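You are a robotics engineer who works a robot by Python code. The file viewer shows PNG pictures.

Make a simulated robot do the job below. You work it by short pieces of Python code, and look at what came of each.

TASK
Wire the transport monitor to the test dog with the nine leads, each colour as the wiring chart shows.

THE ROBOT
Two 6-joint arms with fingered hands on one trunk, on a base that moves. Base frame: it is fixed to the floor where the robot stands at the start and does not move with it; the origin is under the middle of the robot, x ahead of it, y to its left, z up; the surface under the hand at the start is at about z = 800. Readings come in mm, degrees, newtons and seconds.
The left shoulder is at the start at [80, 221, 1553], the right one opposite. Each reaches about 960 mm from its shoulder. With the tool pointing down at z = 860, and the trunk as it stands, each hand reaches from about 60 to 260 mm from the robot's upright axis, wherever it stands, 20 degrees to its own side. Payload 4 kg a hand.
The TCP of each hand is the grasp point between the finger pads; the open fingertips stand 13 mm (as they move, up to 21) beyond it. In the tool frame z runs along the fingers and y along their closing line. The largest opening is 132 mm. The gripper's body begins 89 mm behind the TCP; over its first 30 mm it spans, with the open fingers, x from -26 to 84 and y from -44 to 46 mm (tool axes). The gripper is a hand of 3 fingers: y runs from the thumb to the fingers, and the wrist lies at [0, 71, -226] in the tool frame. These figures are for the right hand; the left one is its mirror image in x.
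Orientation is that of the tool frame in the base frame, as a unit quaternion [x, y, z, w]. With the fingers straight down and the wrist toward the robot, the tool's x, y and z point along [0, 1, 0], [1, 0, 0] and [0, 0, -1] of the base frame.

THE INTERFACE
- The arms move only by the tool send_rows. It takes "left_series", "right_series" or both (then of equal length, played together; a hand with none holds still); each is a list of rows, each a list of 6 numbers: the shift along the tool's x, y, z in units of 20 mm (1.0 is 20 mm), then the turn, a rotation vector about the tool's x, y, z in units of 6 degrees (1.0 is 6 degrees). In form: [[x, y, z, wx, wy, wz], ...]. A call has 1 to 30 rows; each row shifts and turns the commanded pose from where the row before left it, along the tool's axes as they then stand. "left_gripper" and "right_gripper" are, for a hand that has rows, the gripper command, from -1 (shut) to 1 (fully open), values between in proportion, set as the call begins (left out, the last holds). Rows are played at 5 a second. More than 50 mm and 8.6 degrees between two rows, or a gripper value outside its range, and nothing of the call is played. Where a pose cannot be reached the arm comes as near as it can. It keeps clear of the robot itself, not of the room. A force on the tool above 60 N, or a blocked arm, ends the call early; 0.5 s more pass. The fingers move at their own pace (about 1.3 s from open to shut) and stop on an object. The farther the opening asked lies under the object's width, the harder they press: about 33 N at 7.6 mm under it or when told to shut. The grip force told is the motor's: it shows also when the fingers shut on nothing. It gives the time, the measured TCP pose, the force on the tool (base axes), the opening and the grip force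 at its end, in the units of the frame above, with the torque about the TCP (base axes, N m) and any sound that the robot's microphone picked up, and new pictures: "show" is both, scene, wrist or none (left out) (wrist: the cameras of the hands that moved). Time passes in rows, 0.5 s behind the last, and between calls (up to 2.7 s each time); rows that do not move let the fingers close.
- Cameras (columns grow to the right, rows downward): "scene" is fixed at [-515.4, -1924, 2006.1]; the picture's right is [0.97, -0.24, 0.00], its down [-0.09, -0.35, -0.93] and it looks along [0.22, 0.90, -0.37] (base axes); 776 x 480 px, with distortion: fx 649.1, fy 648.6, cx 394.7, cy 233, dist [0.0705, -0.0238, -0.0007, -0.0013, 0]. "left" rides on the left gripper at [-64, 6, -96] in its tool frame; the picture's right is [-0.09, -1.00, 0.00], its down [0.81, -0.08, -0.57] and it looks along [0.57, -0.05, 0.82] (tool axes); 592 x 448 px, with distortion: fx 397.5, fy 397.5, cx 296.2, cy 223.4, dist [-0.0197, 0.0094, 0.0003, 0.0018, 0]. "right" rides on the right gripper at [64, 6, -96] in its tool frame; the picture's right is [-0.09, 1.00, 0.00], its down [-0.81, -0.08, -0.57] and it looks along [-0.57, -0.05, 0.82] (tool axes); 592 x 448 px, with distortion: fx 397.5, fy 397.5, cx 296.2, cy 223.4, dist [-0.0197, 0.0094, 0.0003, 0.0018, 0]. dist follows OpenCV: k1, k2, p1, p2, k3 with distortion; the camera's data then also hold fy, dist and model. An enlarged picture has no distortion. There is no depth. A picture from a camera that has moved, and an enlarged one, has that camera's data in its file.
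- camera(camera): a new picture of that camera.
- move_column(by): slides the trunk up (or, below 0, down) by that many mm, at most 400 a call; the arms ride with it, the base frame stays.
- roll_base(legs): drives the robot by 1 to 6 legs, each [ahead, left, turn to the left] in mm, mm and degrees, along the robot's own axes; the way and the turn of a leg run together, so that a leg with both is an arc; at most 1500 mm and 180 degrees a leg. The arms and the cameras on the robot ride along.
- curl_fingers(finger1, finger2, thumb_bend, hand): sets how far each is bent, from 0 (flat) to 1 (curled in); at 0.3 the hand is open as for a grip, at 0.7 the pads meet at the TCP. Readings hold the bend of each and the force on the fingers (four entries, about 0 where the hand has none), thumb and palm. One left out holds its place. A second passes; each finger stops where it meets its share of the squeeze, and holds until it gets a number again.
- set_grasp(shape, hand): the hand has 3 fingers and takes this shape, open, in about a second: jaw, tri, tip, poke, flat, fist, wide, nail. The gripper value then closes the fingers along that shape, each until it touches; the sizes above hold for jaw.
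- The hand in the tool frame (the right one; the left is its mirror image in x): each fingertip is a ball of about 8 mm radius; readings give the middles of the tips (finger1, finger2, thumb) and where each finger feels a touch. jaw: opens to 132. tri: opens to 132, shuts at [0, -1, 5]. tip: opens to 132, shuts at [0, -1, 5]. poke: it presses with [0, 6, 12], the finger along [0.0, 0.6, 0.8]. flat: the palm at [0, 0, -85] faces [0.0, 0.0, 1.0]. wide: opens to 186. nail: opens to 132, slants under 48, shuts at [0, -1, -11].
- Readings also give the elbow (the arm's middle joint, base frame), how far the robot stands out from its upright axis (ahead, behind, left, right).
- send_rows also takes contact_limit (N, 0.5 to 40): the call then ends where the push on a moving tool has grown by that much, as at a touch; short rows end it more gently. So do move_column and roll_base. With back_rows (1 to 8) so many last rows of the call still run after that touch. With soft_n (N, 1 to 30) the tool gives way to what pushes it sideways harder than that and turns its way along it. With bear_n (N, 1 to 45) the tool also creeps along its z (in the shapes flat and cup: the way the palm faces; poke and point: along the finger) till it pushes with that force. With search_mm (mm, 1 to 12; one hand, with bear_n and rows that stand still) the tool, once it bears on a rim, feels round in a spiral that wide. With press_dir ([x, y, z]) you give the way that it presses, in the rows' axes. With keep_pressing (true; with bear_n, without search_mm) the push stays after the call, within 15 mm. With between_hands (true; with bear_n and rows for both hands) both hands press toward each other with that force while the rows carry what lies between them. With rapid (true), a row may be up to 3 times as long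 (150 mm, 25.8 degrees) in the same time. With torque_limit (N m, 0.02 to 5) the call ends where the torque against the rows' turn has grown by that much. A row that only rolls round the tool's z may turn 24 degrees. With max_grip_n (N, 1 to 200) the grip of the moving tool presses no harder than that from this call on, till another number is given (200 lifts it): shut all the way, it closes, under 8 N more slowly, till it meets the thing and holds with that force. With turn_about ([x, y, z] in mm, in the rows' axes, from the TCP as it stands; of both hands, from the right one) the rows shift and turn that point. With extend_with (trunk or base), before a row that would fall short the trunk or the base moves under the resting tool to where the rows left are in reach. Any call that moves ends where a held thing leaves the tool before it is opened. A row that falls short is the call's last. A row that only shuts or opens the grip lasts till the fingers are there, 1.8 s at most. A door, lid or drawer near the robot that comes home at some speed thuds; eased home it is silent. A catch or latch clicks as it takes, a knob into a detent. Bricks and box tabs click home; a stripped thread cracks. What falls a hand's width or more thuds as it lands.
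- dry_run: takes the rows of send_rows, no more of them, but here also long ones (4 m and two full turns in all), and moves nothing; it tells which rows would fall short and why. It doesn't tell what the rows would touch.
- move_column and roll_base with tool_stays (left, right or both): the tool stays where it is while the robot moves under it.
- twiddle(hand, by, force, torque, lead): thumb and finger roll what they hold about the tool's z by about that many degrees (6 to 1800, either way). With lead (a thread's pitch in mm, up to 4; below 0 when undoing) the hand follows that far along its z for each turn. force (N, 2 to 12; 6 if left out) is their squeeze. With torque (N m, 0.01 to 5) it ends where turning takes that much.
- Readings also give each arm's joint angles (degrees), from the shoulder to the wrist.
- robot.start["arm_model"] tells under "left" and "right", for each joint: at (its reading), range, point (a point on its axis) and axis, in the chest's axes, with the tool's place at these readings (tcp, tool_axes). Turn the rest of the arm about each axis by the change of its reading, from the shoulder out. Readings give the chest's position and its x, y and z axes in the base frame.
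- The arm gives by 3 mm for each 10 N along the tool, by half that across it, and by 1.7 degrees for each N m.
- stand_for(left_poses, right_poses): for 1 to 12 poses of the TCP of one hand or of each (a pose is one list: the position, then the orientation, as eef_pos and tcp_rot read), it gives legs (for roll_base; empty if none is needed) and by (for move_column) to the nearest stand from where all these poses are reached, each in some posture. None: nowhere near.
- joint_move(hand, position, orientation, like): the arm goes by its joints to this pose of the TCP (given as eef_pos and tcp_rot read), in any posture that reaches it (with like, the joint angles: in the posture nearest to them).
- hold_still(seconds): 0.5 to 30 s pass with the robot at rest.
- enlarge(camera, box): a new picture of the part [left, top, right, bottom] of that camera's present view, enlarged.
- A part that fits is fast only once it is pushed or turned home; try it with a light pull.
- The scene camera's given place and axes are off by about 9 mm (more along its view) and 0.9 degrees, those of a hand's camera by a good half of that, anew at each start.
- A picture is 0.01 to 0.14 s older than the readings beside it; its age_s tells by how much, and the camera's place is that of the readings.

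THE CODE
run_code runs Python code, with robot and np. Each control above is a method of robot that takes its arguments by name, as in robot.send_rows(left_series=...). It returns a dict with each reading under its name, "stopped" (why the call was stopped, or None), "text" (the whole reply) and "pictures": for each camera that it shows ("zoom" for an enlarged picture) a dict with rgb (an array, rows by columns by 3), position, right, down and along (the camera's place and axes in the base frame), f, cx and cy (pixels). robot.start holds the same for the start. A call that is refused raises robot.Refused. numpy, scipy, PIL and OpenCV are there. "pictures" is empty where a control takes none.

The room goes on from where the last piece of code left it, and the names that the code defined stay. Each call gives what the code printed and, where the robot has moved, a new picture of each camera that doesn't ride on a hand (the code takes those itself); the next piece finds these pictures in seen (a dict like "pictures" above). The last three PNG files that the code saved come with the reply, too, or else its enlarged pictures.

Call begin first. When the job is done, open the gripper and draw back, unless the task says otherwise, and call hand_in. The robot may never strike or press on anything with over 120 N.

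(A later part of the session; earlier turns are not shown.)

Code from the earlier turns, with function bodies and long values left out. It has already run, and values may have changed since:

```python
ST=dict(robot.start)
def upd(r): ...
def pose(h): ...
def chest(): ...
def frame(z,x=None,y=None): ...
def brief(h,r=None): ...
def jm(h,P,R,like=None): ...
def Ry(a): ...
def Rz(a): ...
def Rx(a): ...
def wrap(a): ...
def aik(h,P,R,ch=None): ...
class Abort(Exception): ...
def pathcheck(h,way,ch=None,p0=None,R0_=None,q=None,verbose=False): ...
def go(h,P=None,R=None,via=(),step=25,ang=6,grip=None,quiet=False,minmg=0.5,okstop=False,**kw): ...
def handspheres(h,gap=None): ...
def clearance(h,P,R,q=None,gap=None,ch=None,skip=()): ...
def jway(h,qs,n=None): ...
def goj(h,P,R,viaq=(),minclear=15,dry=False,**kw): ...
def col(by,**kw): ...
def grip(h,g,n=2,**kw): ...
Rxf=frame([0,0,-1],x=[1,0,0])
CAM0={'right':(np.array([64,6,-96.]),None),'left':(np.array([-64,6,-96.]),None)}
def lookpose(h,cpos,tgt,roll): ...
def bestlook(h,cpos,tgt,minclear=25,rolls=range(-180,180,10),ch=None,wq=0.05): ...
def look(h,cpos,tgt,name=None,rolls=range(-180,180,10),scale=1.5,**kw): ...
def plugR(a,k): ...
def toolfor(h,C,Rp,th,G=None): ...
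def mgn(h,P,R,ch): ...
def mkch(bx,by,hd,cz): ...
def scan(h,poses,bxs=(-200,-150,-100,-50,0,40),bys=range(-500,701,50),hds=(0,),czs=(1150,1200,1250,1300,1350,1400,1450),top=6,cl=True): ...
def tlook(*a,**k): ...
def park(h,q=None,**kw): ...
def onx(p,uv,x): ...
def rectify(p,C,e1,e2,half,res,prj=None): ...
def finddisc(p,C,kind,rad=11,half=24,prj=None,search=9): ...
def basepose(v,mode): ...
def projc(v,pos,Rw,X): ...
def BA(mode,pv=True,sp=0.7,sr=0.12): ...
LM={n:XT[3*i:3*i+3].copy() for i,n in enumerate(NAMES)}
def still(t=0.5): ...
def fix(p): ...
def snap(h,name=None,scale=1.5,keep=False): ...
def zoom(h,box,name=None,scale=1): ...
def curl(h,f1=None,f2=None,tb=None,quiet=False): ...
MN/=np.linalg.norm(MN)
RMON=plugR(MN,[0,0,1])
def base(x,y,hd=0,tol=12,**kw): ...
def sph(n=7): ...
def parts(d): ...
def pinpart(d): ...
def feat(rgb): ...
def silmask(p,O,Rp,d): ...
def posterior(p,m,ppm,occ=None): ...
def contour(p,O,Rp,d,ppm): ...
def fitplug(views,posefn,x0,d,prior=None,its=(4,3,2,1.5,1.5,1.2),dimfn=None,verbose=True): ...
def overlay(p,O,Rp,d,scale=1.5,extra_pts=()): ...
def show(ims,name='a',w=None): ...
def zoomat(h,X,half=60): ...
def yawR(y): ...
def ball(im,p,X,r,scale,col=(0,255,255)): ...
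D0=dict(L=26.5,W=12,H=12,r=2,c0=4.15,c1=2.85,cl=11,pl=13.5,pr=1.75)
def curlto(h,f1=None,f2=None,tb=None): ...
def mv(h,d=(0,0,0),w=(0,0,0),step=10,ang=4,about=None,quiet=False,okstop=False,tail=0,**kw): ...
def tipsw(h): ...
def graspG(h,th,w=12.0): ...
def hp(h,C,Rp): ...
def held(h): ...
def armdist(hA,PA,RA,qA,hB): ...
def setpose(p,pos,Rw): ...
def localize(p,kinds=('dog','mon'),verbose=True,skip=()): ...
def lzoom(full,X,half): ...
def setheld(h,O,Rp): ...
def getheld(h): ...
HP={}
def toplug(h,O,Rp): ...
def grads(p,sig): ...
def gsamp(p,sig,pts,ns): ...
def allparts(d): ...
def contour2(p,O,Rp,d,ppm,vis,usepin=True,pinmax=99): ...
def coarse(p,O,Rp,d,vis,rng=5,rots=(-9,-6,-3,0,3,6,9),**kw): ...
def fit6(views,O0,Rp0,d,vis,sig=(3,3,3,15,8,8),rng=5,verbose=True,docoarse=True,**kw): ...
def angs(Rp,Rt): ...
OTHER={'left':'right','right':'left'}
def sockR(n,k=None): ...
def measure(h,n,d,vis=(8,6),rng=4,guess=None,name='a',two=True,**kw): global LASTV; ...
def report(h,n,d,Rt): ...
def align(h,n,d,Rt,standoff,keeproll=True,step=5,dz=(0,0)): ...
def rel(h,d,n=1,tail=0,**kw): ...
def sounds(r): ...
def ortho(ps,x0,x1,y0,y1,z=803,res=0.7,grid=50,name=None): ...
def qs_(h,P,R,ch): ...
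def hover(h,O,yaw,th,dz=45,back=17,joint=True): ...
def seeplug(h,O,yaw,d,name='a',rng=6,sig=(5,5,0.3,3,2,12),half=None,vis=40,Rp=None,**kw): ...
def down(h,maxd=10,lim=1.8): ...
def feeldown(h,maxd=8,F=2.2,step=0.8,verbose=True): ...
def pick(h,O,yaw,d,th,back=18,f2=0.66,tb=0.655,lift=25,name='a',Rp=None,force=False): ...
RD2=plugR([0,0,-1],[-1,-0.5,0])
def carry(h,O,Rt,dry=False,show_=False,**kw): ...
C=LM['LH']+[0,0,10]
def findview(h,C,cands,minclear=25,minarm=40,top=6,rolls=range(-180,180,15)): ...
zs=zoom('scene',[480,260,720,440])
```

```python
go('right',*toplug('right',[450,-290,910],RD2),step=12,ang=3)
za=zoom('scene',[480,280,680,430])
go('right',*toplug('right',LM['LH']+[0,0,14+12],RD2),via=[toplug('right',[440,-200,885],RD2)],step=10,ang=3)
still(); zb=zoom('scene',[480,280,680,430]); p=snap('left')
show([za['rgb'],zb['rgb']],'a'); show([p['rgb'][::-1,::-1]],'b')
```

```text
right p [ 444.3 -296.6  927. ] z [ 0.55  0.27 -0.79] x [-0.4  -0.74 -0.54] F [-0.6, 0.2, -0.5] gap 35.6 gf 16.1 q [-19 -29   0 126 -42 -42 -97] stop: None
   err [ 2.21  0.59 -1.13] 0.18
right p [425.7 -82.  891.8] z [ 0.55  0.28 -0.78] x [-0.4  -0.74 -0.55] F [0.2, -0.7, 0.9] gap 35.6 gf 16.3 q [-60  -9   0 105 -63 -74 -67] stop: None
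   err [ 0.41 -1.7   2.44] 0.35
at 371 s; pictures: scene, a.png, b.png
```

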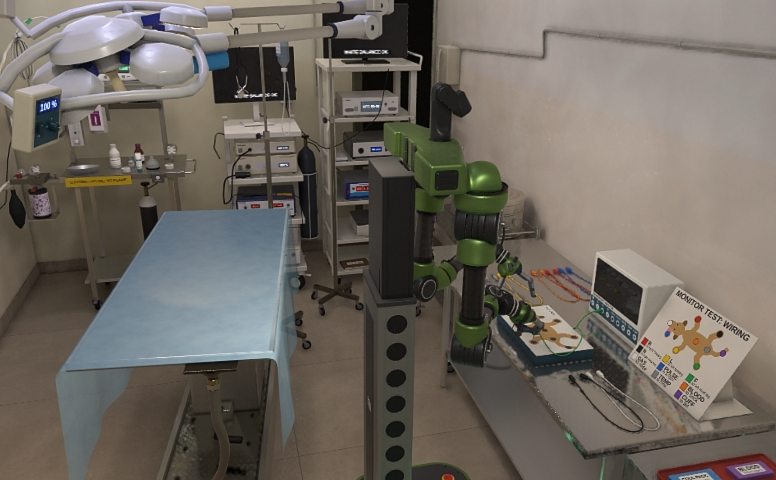

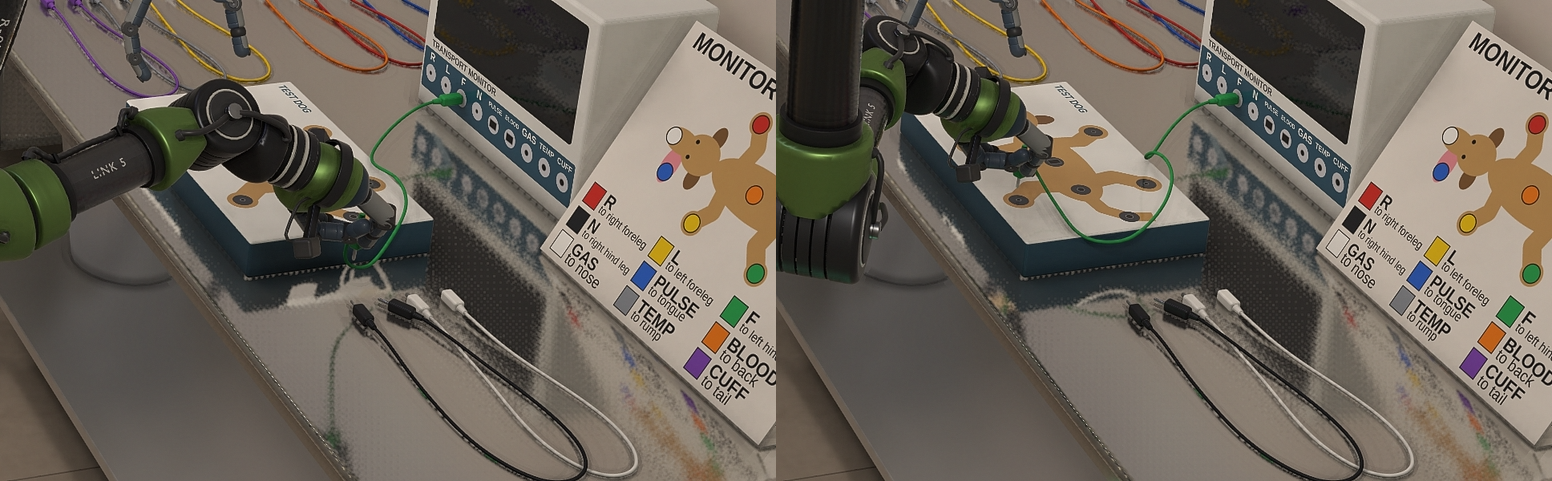

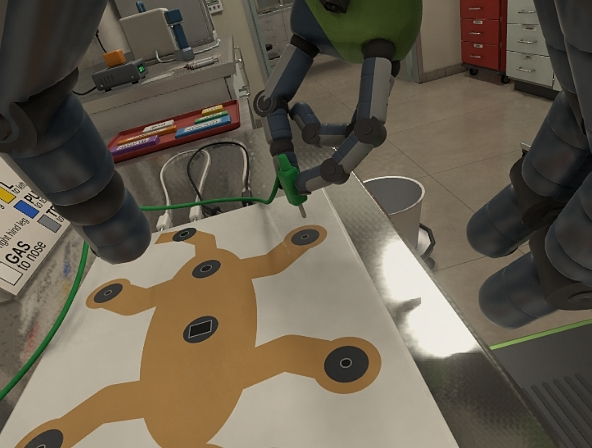

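```python
measure('right','LH',D0,vis=(6,10),rng=6); report('right','LH',D0,RD2)
```

```text
localize right ['RH', 'tail', 'LH'] [-0.79  0.83  0.09 -0.04 -0.15  0.02] rms px 0.01
localize left ['RH', 'tail', 'rump', 'back', 'LF', 'LH'] [-1.    0.25 -0.58  0.04 -0.02  0.16] rms px 0.04
fit6 [-1.74 -2.51  1.27  0.6  -4.57 -2.1 ] coarse [(np.float64(0.76), [2.4, 2.0], 3), (np.float64(0.69), [-1.8, 1.3], -6)] pts [(88, 92), (94, 105)] med 0.04
tip rel LH (axial,lat,up) [-16.59  -1.37   3.12] roll,pitch,yaw [ 0.55 -4.45 -2.42]
at 371 s; pictures: scene, a.png
```

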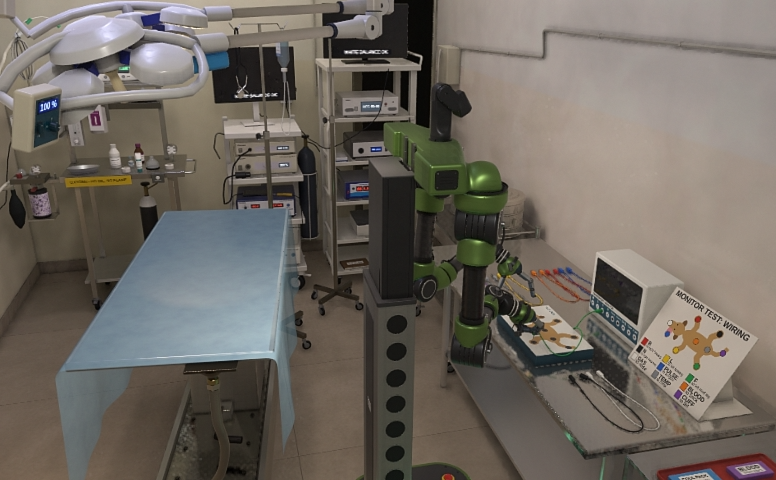

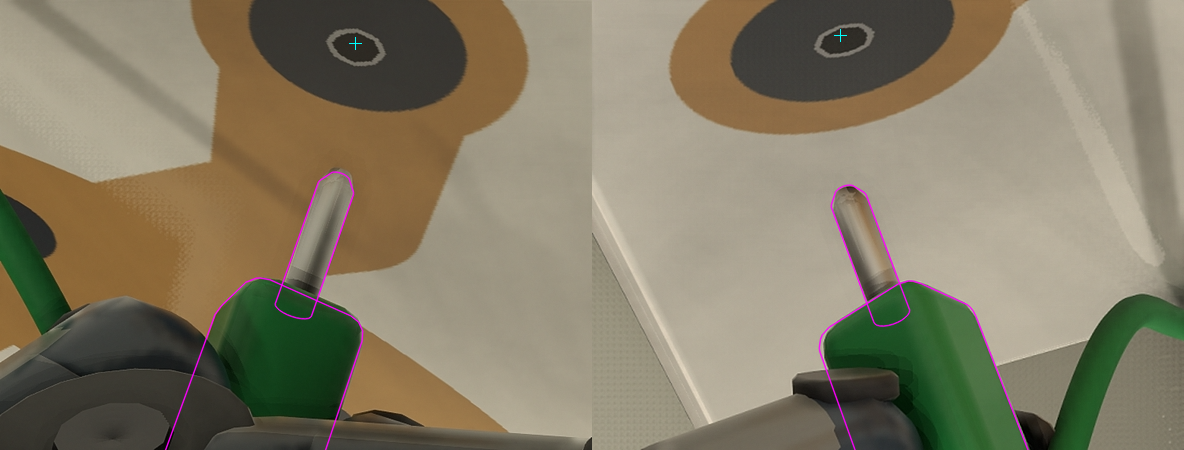

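```python
def servo(h,n,d,Rt,vis,keeproll=True,tol=0.45,stand=3.5,name='a',**kw):
    for it in range(4):
        align(h,n,d,Rt,stand,keeproll); measure(h,n,d,vis=vis,rng=3,name=name,**kw); t,an=report(h,n,d,Rt)
        if np.hypot(t[1],t[2])<tol*2 and np.hypot(an[1],an[2])<1.5 and (keeproll or abs(an[0])<1.5): return t
    raise Abort('servo did not settle')
def insert(h,n,d,Rt,t,Fhome=12.5,Fmax=18,extra_=12):
    a=Rt[:,0]; F0=np.array(still()[h+'_mean force'])
    rel(h,-Rt[:,1]*t[1]-Rt[:,2]*t[2]+a*(-t[0]-1.5),2); dep=-1.5; snapped=False; log=[]
    while dep<d['pl']+extra_:
        r=rel(h,a*1.5,1,2); dep+=1.5; F=Rt.T@(np.array(r[h+'_mean force'])-F0); s=sounds(r); snapped|=any('snap' in x or 'click' in x for x in s)
        log.append(f"{dep:.1f}:{-F[0]:.1f}"+(f"({F[1]:.0f},{F[2]:.0f})" if np.abs(F[1:]).max()>1.5 else '')+(str(s) if s else ''))
        if r['stopped'] or r[h+'_grasp_force']<5 or (dep<3.1 and -F[0]>4) or (dep<7 and -F[0]>8) or np.abs(F[1:]).max()>6 or -F[0]>Fmax:
            print(' '.join(log)); raise Abort(f'insert stopped, snapped={snapped}')
        if snapped and -F[0]>Fhome: break
        if np.abs(F[1:]).max()>2: rel(h,Rt[:,1:]@np.clip(F[1:]*0.2,-.5,.5))
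    print(' '.join(log),'snapped',snapped); return snapped
def seat(h,n,d,Rt,vis,name='b',pull=2.0):
    a=Rt[:,0]; log=[]
    rel(h,-a*4,2)
    for i in range(10):
        r=rel(h,-a*1.0,1,2); F=Rt.T@np.array(r[h+'_mean force']); log.append(f"{F[0]:.1f}"+(str(sounds(r)) if sounds(r) else ''))
        if F[0]>pull: break
    print('pull',' '.join(log))
    O,Rp=measure(h,n,d,vis=vis,usepin=False,rng=3,guess=(LM[n]-a*1.1,getheld(h)[1]),name=name); print('face rel socket',Rt.T@(O-LM[n]),angs(Rp,Rt))
    rel(h,a*0.8,1,1); return -(a@(O-LM[n]))
t=servo('right','LH',D0,RD2,(6,10))
insert('right','LH',D0,RD2,t)
seat('right','LH',D0,RD2,(6,10))
```

```text
localize right ['tail', 'LH'] [-0.22  1.91  0.68  0.07 -0.01  0.08] rms px 0.0
localize left ['RH', 'tail', 'rump', 'back', 'LF', 'LH'] [-1.01  0.26 -0.6   0.03 -0.02  0.16] rms px 0.04
fit6 [-0.64 -0.99 -0.84 -0.63  0.55 -0.13] coarse [(np.float64(0.73), [0.5, 0.9], 0), (np.float64(0.65), [0.5, 0.2], 0)] pts [(83, 92), (85, 103)] med 0.04
tip rel LH (axial,lat,up) [-2.9   0.57 -0.1 ] roll,pitch,yaw [0.01 0.7  0.22]
0.0:0.4 1.5:1.0 3.0:1.4 4.5:2.4 6.0:4.1(0,2) 7.5:3.1 9.0:4.7(1,2) 10.5:6.6(1,2) 12.0:8.3 13.5:9.9(2,0) 15.0:12.7 16.5:11.4['heard: snap'] 18.0:10.3 19.5:11.9(2,1) 21.0:14.2(2,-1) snapped True
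pull -5.1 -4.9 -2.9 -1.9 -0.3 2.0 4.3
localize right no discs
localize left ['RH', 'tail', 'rump', 'back', 'LF'] [0.12 0.26 0.34 0.02 0.04 0.15] rms px 0.02
fit6 [ 0.5  -0.2  -0.28  3.53  3.23 -6.78] coarse [(np.float64(0.8), [0.5, -1.2], 0), (np.float64(0.7), [0.2, -0.2], 0)] pts [(40, 44), (45, 59)] med 0.07
face rel socket [-0.6  -0.19 -0.28] [ 3.5   3.83 -6.58]
at 393 s; pictures: scene, a.png, b.png
```

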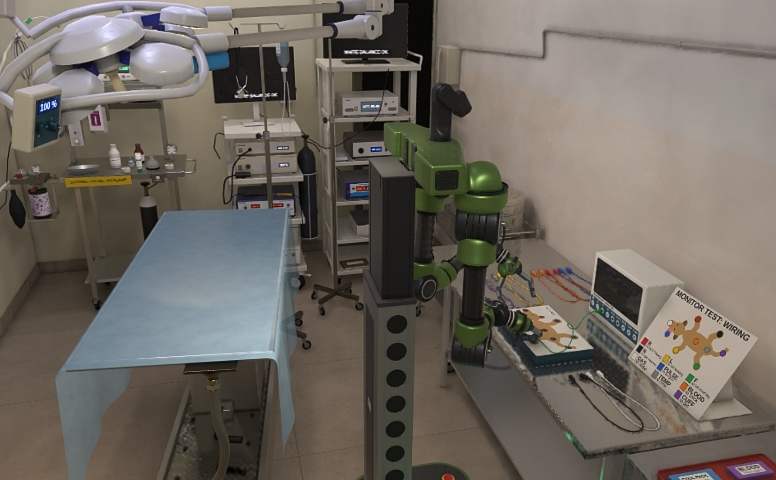

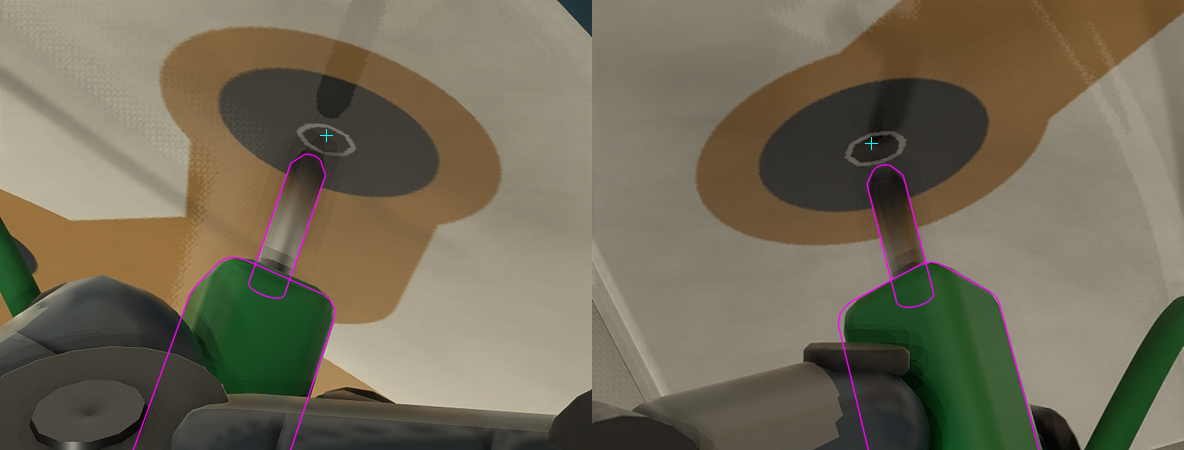

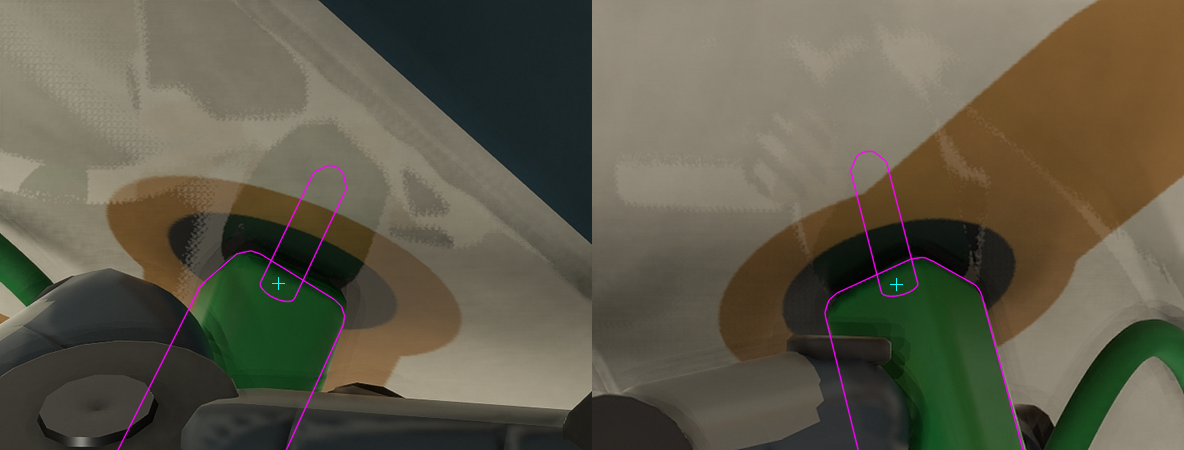

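```python
def release(h,Rt,f2=0.64,tb=0.64,out=(12,25),far=(40,60)):
    curl(h,None,f2,tb,quiet=True); print('released F',ST[h+'_mean force'],ST[h+'_finger forces'])
    a,k=Rt[:,0],Rt[:,2]
    r=rel(h,-a*out[0]+k*out[1],5,1); print('F',ST[h+'_wrist_force'],sounds(r))
    if far: r=rel(h,-a*far[0]+k*far[1],5,1); print('F',ST[h+'_wrist_force'],sounds(r))
release('right',RD2,out=(20,22),far=(70,20))
still(); F=localize(snap('left'),('dog',)); z=lzoom(F,LM['LH']+[0,0,15],45)
O,Rp=fit6([z],LM['LH']+[0,0,0.8],RD2,D0,40,usepin=False,sig=(3,.3,.3,8,3,3)); print(RD2.T@(O-LM['LH']),angs(Rp,RD2))
show([F['rgb'][::-1,::-1],overlay(z,O,Rp,D0,1)[::-1,::-1]],'b')
park('right')
mv('left',[0,0,70],quiet=True)
goj('left',*toolfor('left',[520,110,1050],yawR(80),45),quiet=True)
col(1353-chest()[0][2]); base(-30,-540)
curlto('left',0.45,0.58,0.58)
hover('left',[488,-241,806],90,45,dz=50)
PO,PY=seeplug('left',[488,-241,806],90,D0)
```

```text
released F [-0.02, 0.33, -1.1] [0.1, 0.0, 0.1, 0.1, 0.0, 0.0]
F [0.4, 0.1, -0.2] []
F [0.6, -0.2, 0.1] []
localize left ['RH', 'tail', 'rump', 'back', 'LF'] [ 0.28  0.4   0.18 -0.11 -0.    0.03] rms px 0.01
fit6 [-0.3   0.15 -0.13  4.46  0.07  0.86] coarse [(np.float64(0.77), [0.2, 0.2], 0)] pts [(168, 182)] med 0.04
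[-1.1   0.15 -0.13] [4.46 0.07 0.86]
goj right [ 20. -14.   0. 140.   0. -62.  20.] clear (88.6, 'dog', 0) zmin 959.0 zmax 1209.0
goj left [-12.   5.   0. 123. -20. -92. 132.] clear (122.1, 'dog', 1) zmin 987.0 zmax 1057.0
chest [   5.9 -155.4 1352.7]
base [-25.5, -537.0, -0.5] chest [ -26.4 -538.2 1353.4]
bend [0.45, 0.57, 0.57] tips [[-11.9, 49.7, 4.7], [11.4, 30.4, 5.2], [0.5, -30.9, 3.8]]
goj left [-11.   1.   0. 106. -26. -76. 148.] clear (38.2, 'table', 2) zmin 863.0 zmax 963.0
fit6 [-2.88  0.27 -0.56 -1.52 -0.42 -1.15] coarse [(np.float64(0.56), [1.0, 2.7], 0)] pts [(233, 242)] med 0.04
plug at [ 487.73 -243.88  805.44] yaw 88.9 roll,pitch [-1.52 -0.43]
at 417 s; pictures: scene, b.png, a.png
```

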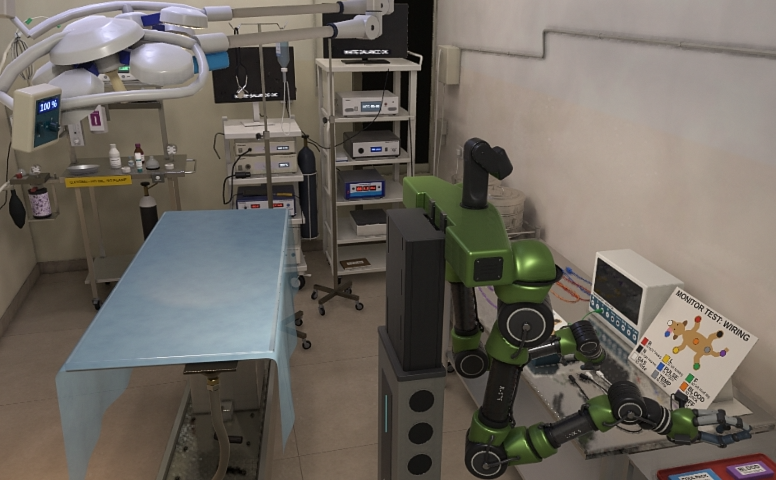

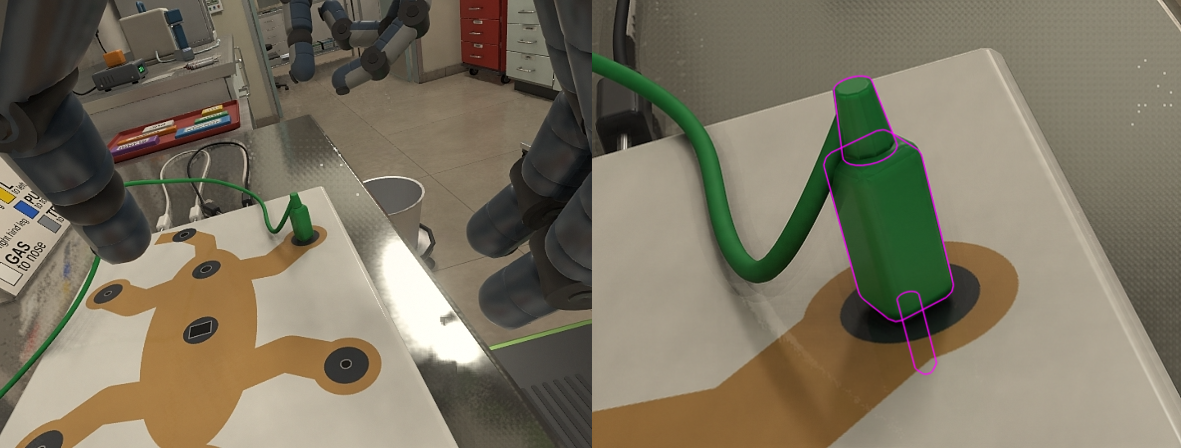

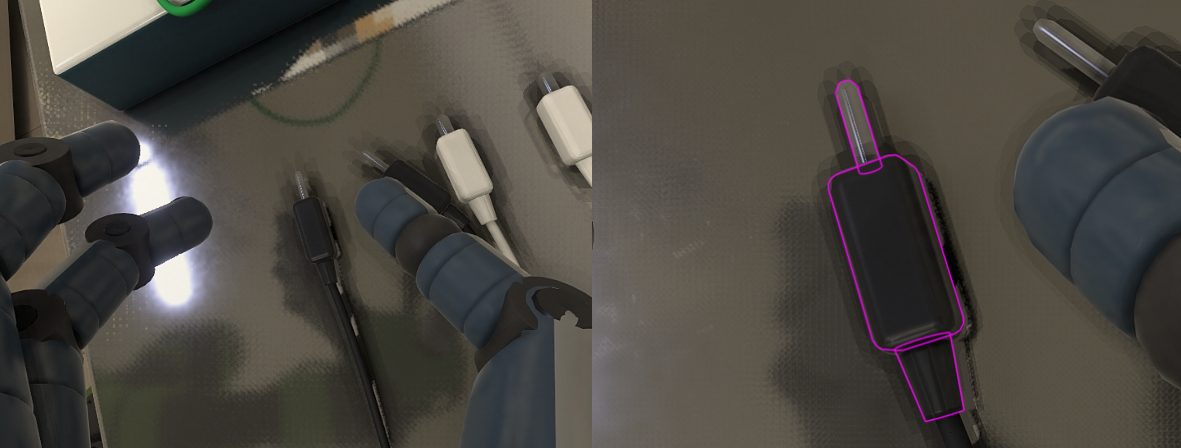

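```python
PO[2]=806
pick('left',PO,PY,D0,45)
go('left',*toplug('left',[570,-275,940],yawR(60)),via=[toplug('left',[495,-250,915],yawR(88))],step=15,ang=3,quiet=True)
base(0,-300,tool_stays='left')
go('left',*toplug('left',[690,-150,950],yawR(35)),step=15,ang=3,quiet=True)
base(20,-100,tool_stays='left'); brief('left'); print(ST['left_fingertips'])
pa=snap('left'); zs=zoom('scene',[480,280,720,460]); show([pa['rgb'],zs['rgb']],'b')
```

```text
bend [1.0, 0.66, 0.65] tips [[-12.0, -20.7, -44.2], [12.1, 15.0, 5.4], [-0.1, -16.9, 4.6]]
feel 5 Fz 3.79 tips z [812.92 809.86] ff [0.1, 0.0, 0.1, 0.1, 5.6, 0.1] [None, None, [4.9, -18.1, 14.9]]
feel 2 Fz 3.56 tips z [810.76 811.37] ff [0.1, 3.5, 0.0, 0.0, 3.9, 0.0] [None, [9.1, 8.5, 5.9], [4.2, -4.9, 6.6]]
{'finger2': 0.76, 'thumb_bend': 0.76} tips [[-12.0, -20.7, -44.2], [11.8, 12.3, 7.1], [-0.3, -7.0, 2.3]] bend [1.0, 0.67, 0.73] ff [0.1, 14.7, 0.0, 0.0, 13.7, 0.0] gf 14.0 gap 35.1
touch [None, [9.8, 8.8, 6.9], [2.7, -1.8, 3.9]]
lifted ff [0.0, 13.6, 0.0, 0.0, 13.6, 0.0] [[11.8, 12.3, 7.1], [-0.3, -7.0, 2.3]] F [-0.16, 0.35, 0.14]
base [-0.6, -295.9, -0.4] chest [   0.5 -302.2 1352.9]
base [22.2, -106.1, -0.8] chest [  22.5 -102.3 1353.5]
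left p [ 677.8 -161.1  960.2] z [ 0.58  0.41 -0.7 ] x [-0.78  0.05 -0.62] F [0.0, 0.2, -0.6] gap 35.1 gf 13.6 q [-35  26   0  89  -8 -75 117] stop: None
[[-12.0, -20.7, -44.2], [11.8, 12.3, 7.1], [-0.3, -7.0, 2.3]]
at 451 s; pictures: scene, a.png, b.png
```

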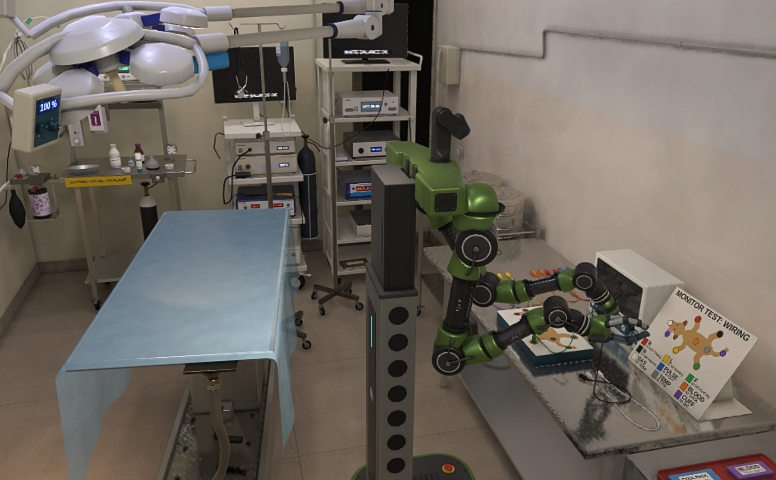

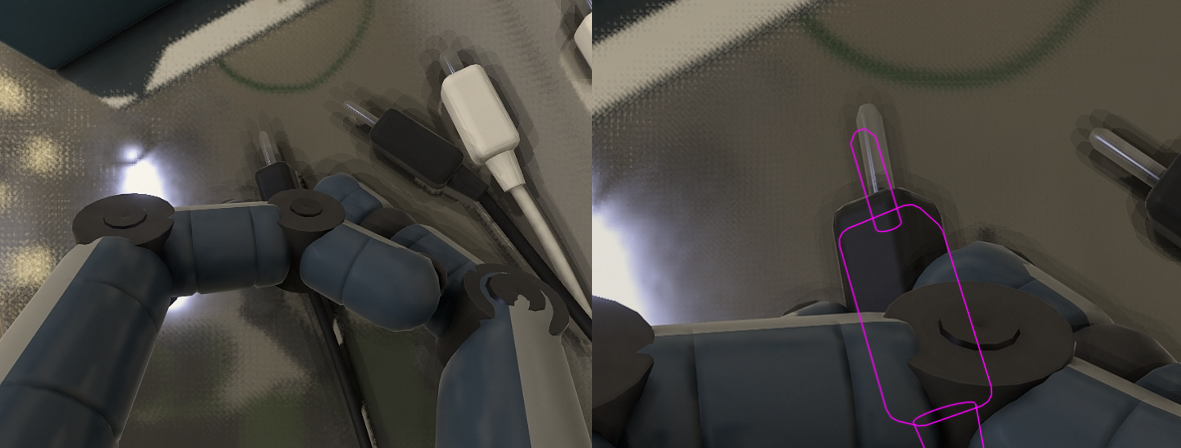

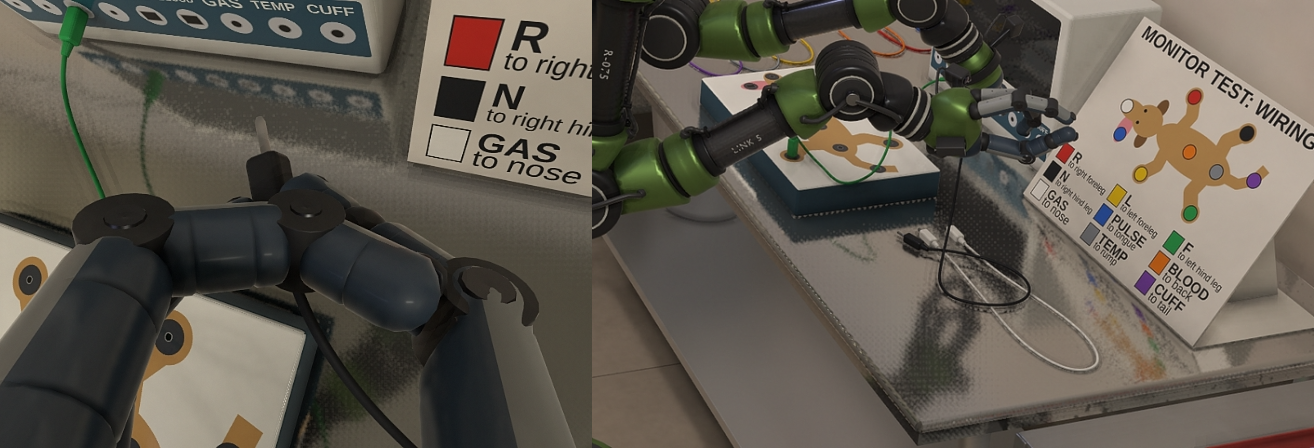

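```python
def premon(h,n,d,stand=20):
    O=LM[n]-MN*(d['pl']+stand)
    go(h,*toplug(h,O,RMON),via=[toplug(h,O-MN*25+[0,0,60],RMON)],step=15,ang=3,quiet=True); brief(h)
go('left',*toplug('left',[715,-20,935],yawR(10)),step=15,ang=3,quiet=True)
premon('left','N',D0)
curlto('right',0.5,0.5,0.5)
look('right',[680,-270,1020],LM['N']-MN*25,rolls=[100,110])
measure('left','N',D0,vis=(8,6),rng=6); report('left','N',D0,RMON)
```

```text
left p [741.7  49.6 860.1] z [ 0.71  0.02 -0.71] x [-0.63  0.47 -0.62] F [0.6, -0.6, 0.4] gap 35.1 gf 14.0 q [  0  19   0  83  34 -79  50] stop: None
bend [0.5, 0.5, 0.5] tips [[11.7, 41.0, 5.3], [-12.4, 40.8, 4.8], [-0.2, -41.7, 4.3]]
roll 110 P [ 707.49 -171.92  965.48]
goj right [  -8.   22.    0.   96.   11.  -60. -160.] clear (38.5, 'chart2', 2) zmin 967.0 zmax 1130.0
localize left ['L', 'N', 'PULSE'] [ 1.03 -0.73 -0.07  0.02 -0.05 -0.06] rms px 0.01
localize right ['R', 'N', 'PULSE', 'BLOOD', 'GAS', 'TEMP', 'CUFF'] [ 0.5   0.24  1.04  0.05 -0.1   0.16] rms px 0.04
fit6 [ 3.98 -1.    1.09 -7.92 -2.52 -6.12] coarse [(np.float64(0.57), [-0.8, -4.3], 6), (np.float64(0.59), [-3.9, 0.3], 0)] pts [(101, 103), (95, 100)] med 0.07
tip rel N (axial,lat,up) [-16.96  -2.5    0.84] roll,pitch,yaw [-7.92 -2.43 -6.09]
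at 470 s; pictures: scene, a.png
```

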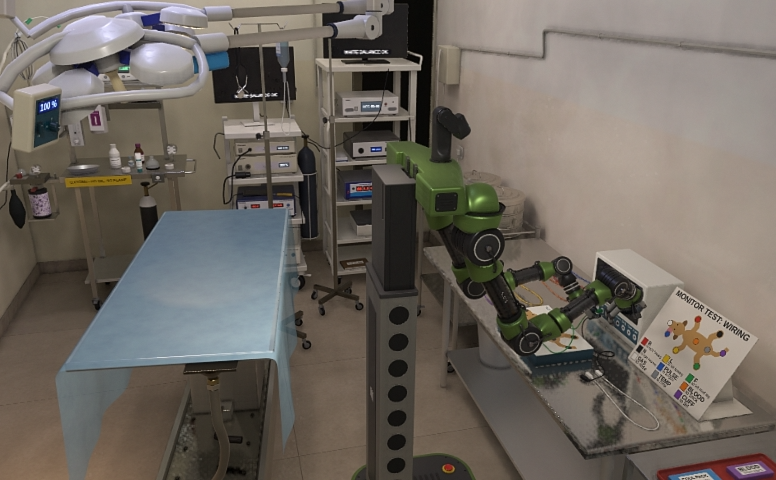

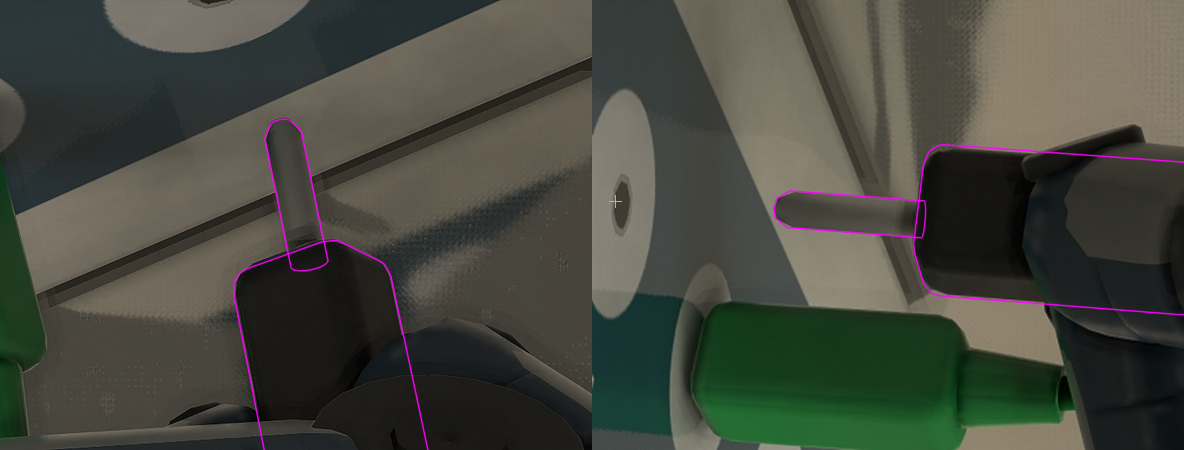

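```python
t=servo('left','N',D0,RMON,(8,6))
insert('left','N',D0,RMON,t)
g=seat('left','N',D0,RMON,(8,6))
```

```text
localize left ['L', 'N', 'PULSE', 'BLOOD'] [ 1.16  0.36 -0.05 -0.03 -0.05  0.11] rms px 0.01
localize right ['R', 'N', 'PULSE', 'BLOOD', 'GAS', 'TEMP', 'CUFF'] [ 0.18 -0.15  0.99  0.05 -0.06  0.14] rms px 0.04
fit6 [-0.06  0.94  0.36 -2.36  0.22 -0.26] coarse [(np.float64(0.67), [-0.9, 0.2], 0), (np.float64(0.59), [0.5, 0.9], 0)] pts [(99, 105), (90, 96)] med 0.07
tip rel N (axial,lat,up) [-3.68  1.59  0.12] roll,pitch,yaw [-10.46  -0.04  -0.29]
localize left ['L', 'N', 'PULSE', 'BLOOD'] [-0.19  0.3   0.28 -0.05  0.    0.09] rms px 0.02
localize right ['R', 'N', 'PULSE', 'BLOOD', 'GAS', 'TEMP', 'CUFF'] [ 0.19 -0.14  0.96  0.05 -0.06  0.14] rms px 0.04
fit6 [-1.51 -0.15  0.28  0.54 -0.07  0.21] coarse [(np.float64(0.65), [0.2, 1.2], 0), (np.float64(0.62), [1.6, 0.5], 0)] pts [(97, 104), (88, 96)] med 0.07
tip rel N (axial,lat,up) [-3.24 -0.29 -0.87] roll,pitch,yaw [-9.92 -0.09 -0.07]
localize left ['L', 'N', 'PULSE', 'BLOOD'] [-0.43  0.67  0.94 -0.05 -0.    0.09] rms px 0.02
localize right ['R', 'N', 'PULSE', 'BLOOD', 'GAS', 'TEMP', 'CUFF'] [ 0.21 -0.14  0.9   0.06 -0.06  0.14] rms px 0.04
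fit6 [-0.21  0.27  0.66  0.41 -0.01 -0.06] coarse [(np.float64(0.65), [-0.5, 0.2], 0), (np.float64(0.61), [0.2, 0.9], 0)] pts [(96, 104), (89, 96)] med 0.08
tip rel N (axial,lat,up) [-3.15  0.07  0.14] roll,pitch,yaw [-9.51 -0.11 -0.14]
0.0:0.0 1.5:-0.7 3.0:0.4 4.5:1.1 6.0:2.8 7.5:3.2 9.0:3.3 10.5:4.0 12.0:6.5 13.5:7.0 15.0:8.8 16.5:8.4 18.0:7.8['heard: snap'] 19.5:7.9 21.0:11.9 22.5:15.0(-0,2) snapped True
pull -7.2 -4.8 -2.3 0.3 2.1
localize left ['PULSE', 'BLOOD'] [ 0.69  1.04  0.37  0.04 -0.05  0.06] rms px 0.0
localize right ['PULSE', 'BLOOD', 'GAS', 'TEMP', 'CUFF'] [ 0.55  1.03  1.23  0.06 -0.11  0.12] rms px 0.04
fit6 [ 0.11 -0.12  0.22  0.79  2.3  -0.63] coarse [(np.float64(0.73), [-0.5, -0.5], -3), (np.float64(0.7), [0.5, 0.5], 0)] pts [(50, 52), (40, 43)] med 0.13
face rel socket [-0.99 -0.08  0.23] [-8.71  2.13 -0.96]
at 491 s; pictures: scene, a.png, b.png
```

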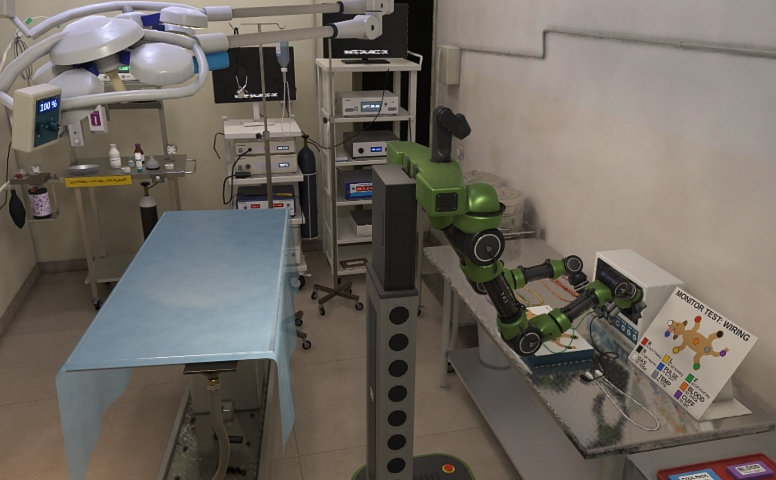

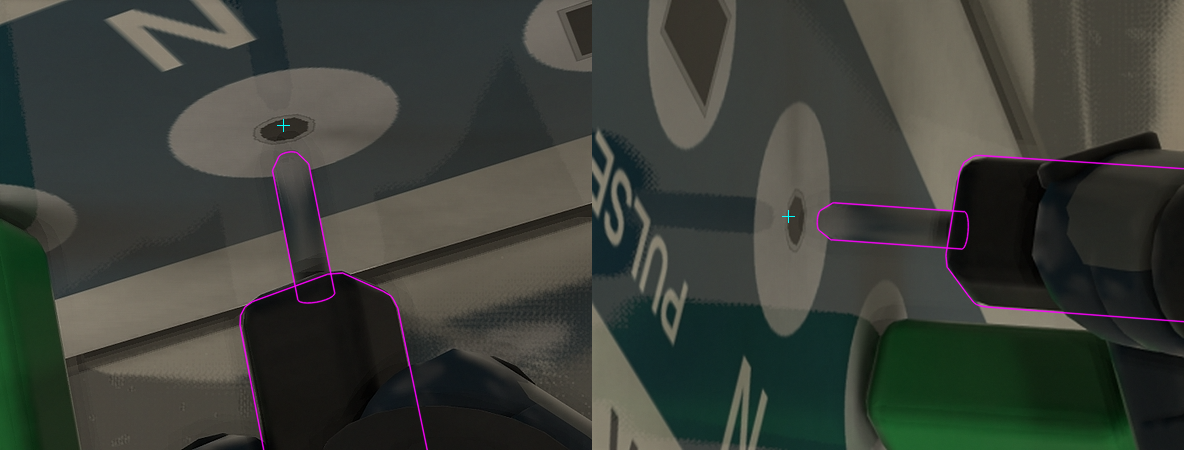

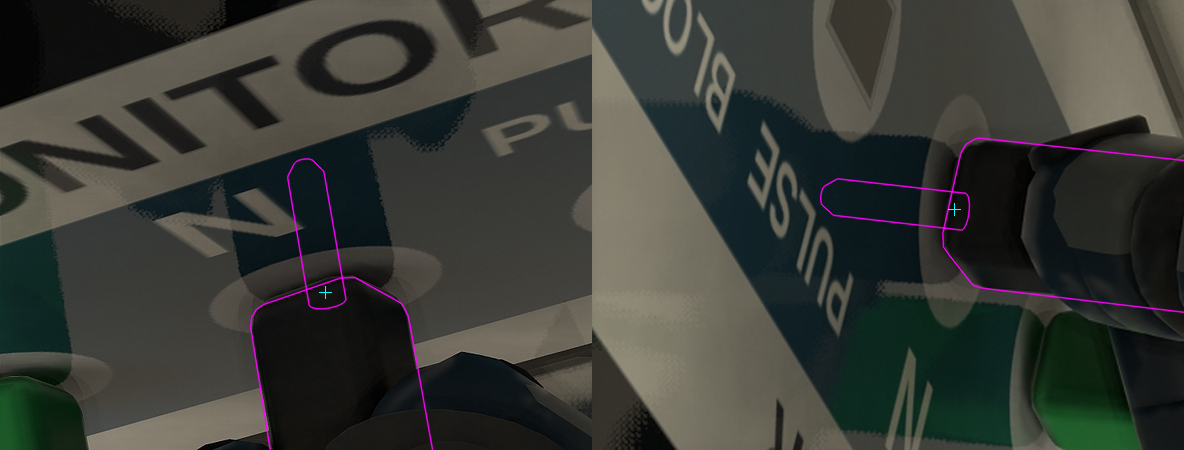

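```python
release('left',RMON,f2=0.65,tb=0.64,out=(12,25),far=(50,70))
def lookpose(h,cpos,tgt,roll):
    cpos=np.array(cpos,float); a=np.array(tgt,float)-cpos; a/=np.linalg.norm(a)
    ref=np.array([0,-1,0.]) if abs(a[1])<0.985 else np.array([1,0,0.])
    Rw=frame(a,x=ref)@Rz(np.radians(roll))
    R=Rw@CAM0[h][1].T
    return cpos-R@CAM0[h][0],R
mv('right',[-30,0,40],quiet=True)
curlto('right',0.3,0.3,0.3)
tlook('right',[520,-230,1230],[580,-200,800],rolls=range(-40,50,10)); still()
p=snap('right'); ortho([p],360,830,-500,150,res=0.8,name='a');
```

```text
released F [0.42, -0.48, -0.28] [0.0, 0.0, 0.0, 0.1, 0.0, 0.0]
F [0.2, 0.2, -0.1] []
F [0.6, -0.2, -0.7] []
bend [0.3, 0.31, 0.3] tips [[12.0, 73.3, 6.3], [-12.1, 72.9, 6.0], [-0.4, -74.4, 3.8]]
roll -10 P [ 538.64 -221.54 1116.29]
goj right [  -1.   12.    0.  140.   52. -110.   96.] clear (41.6, 'monitor', 2) zmin 1011.0 zmax 1202.0
at 514 s; pictures: scene, a.png
```

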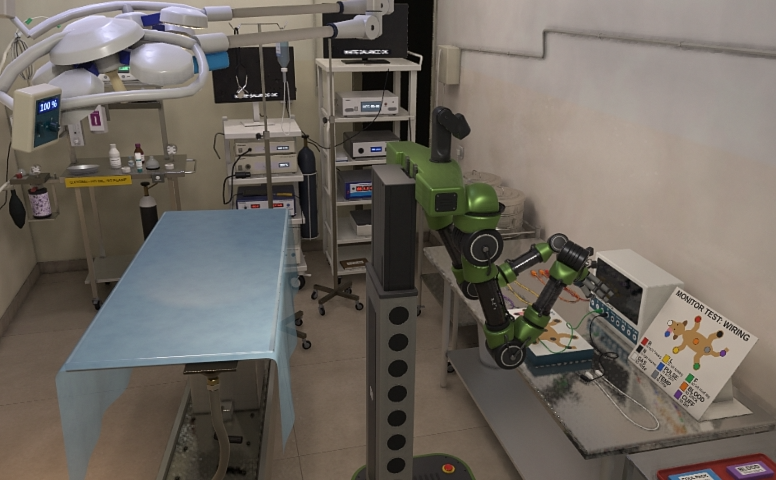

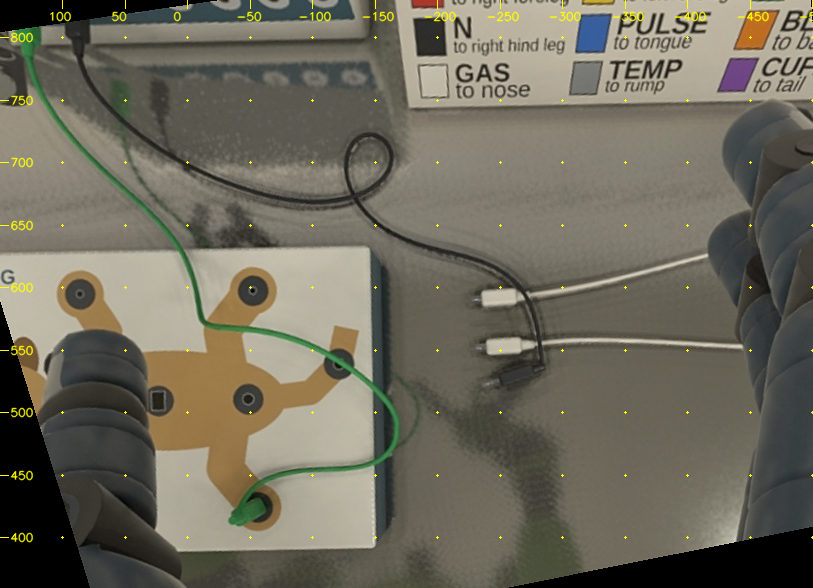

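```python
r=upd(robot.set_grasp(shape='poke',hand='right')); r=still(1.0); print(r['right_fingertips'],r['right_bend'])
p=snap('right'); zs=zoom('scene',[520,220,640,320]); show([p['rgb'],zs['rgb']])
```

```text
[[11.8, 13.5, -22.0], [-11.3, 13.4, -22.1], [-0.5, 26.2, -14.6]] [0.75, 0.75, 0.76]
at 516 s; pictures: scene, a.png
```

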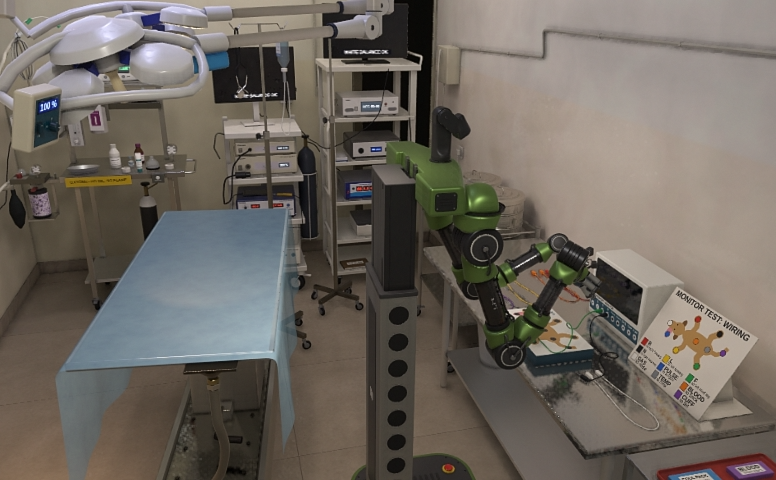

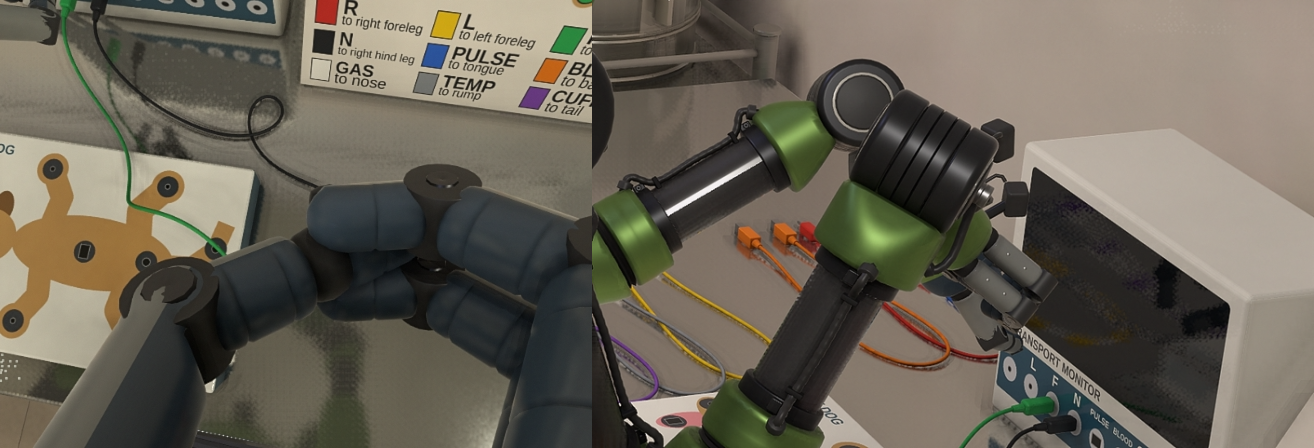

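```python
for i in range(2):
    r=still(1.5); print(r['right_fingertips'],r['right_bend'],r['right_finger forces'],r['right_shape'])
r=upd(robot.set_grasp(shape='jaw',hand='right')); r=still(1.0); print(r['right_fingertips'],r['right_bend'])
r=upd(robot.set_grasp(shape='poke',hand='right')); print(r['right_fingertips'],r['right_bend']); r=still(1.0); print(r['right_fingertips'],r['right_bend'])
r=grip('right',1,3); print(r['right_fingertips'],r['right_bend'])
```

```text
[[11.8, 13.5, -22.0], [-11.3, 13.4, -22.1], [-0.5, 26.2, -14.6]] [0.75, 0.75, 0.76] [0.1, 0.1, 0.1, 0.0, 0.1, 0.0] poke
[[11.8, 13.5, -22.0], [-11.3, 13.4, -22.1], [-0.5, 26.2, -14.6]] [0.75, 0.75, 0.76] [0.0, 0.0, 0.1, 0.1, 0.1, 0.0] poke
[[12.7, 73.8, 5.4], [-11.3, 73.3, 4.1], [0.1, -74.6, 4.1]] [0.3, 0.3, 0.29]
[[11.8, 13.2, -19.2], [-11.4, 11.9, -20.2], [-0.9, 25.3, -12.1]] [0.75, 0.75, 0.71]
[[12.1, 14.5, -22.4], [-11.4, 14.5, -22.3], [0.5, 27.1, -14.0]] [0.75, 0.75, 0.75]
[[12.1, 14.5, -22.4], [-11.4, 14.5, -22.3], [0.5, 27.1, -14.0]] [0.75, 0.75, 0.75]
at 524 s; pictures: scene
```

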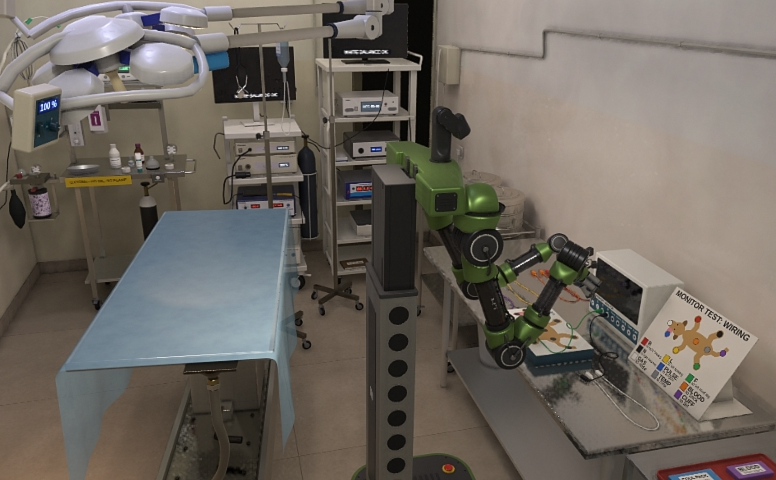

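```python
r=upd(robot.set_grasp(shape='jaw',hand='right'))
for z in (900,817): print([qs_('right',[540,-260,z],Rxf,mkch(bx,by,0,cz)) for bx,by,cz in ((22,-106,1353),(22,-106,1400),(-30,-106,1400),(-30,-250,1400))])
park('left'); col(50); base(-30,-150)
goj('right',[545,-255,885],Rxf,quiet=True)
DW=dict(D0,pl=9.5,pr=2.7)
KO,KY=seeplug('right',[524,-248,806],109,D0,rng=8,name=None)
WO,WY=seeplug('right',[553,-240,806],90,DW,rng=8,name=None)
z=zoomat('right',[550,-255,806],95); im=overlay(z,KO,yawR(KY),D0,1.3); z2=dict(z,rgb=im,f=z['f']*1.3,cx=(z['cx']+.5)*1.3-.5,cy=(z['cy']+.5)*1.3-.5)
show([overlay(z2,WO,yawR(WY),DW,1)])
```

```text
[([0, 12, 0, 106, 44, -111, 109], 4), ([0, 10, 0, 101, 42, -106, 103], 9), ([0, 18, 0, 90, 42, -104, 101], 11), ([-16, 21, 0, 86, 38, -93, 113], 22)]
[([0, 9, 0, 96, 41, -102, 100], 13), ([0, 8, 0, 89, 40, -96, 94], 19), ([0, 17, 0, 78, 40, -94, 93], 21), ([-16, 20, 0, 73, 39, -82, 104], 33)]
goj left [ 20. -14.   0. 140.   0. -62.  20.] clear (58.6, 'monitor', 1) zmin 961.0 zmax 1133.0
chest [  22.  -102.5 1401.8]
base [-30.3, -140.4, 0.1] chest [ -31.1 -146.7 1401.4]
goj right [ -5.  20.   0.  85.  40. -98. 103.] clear (33.8, 'dog', 2) zmin 885.0 zmax 1150.0
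fit6 [-2.61 -2.1  -0.11  3.91 -1.69 -2.19] coarse [(np.float64(0.56), [1.4, -3.1], 3)] pts [(233, 247)] med 0.03
plug at [ 526.84 -249.79  805.89] yaw 106.8 roll,pitch [ 3.94 -1.62]
fit6 [ 0.26 -0.3   0.56  0.9   1.17  3.8 ] coarse [(np.float64(0.77), [-0.3, -0.3], -3)] pts [(220, 228)] med 0.03
plug at [ 553.3  -239.74  806.56] yaw 93.8 roll,pitch [0.94 1.14]
at 537 s; pictures: scene, a.png
```

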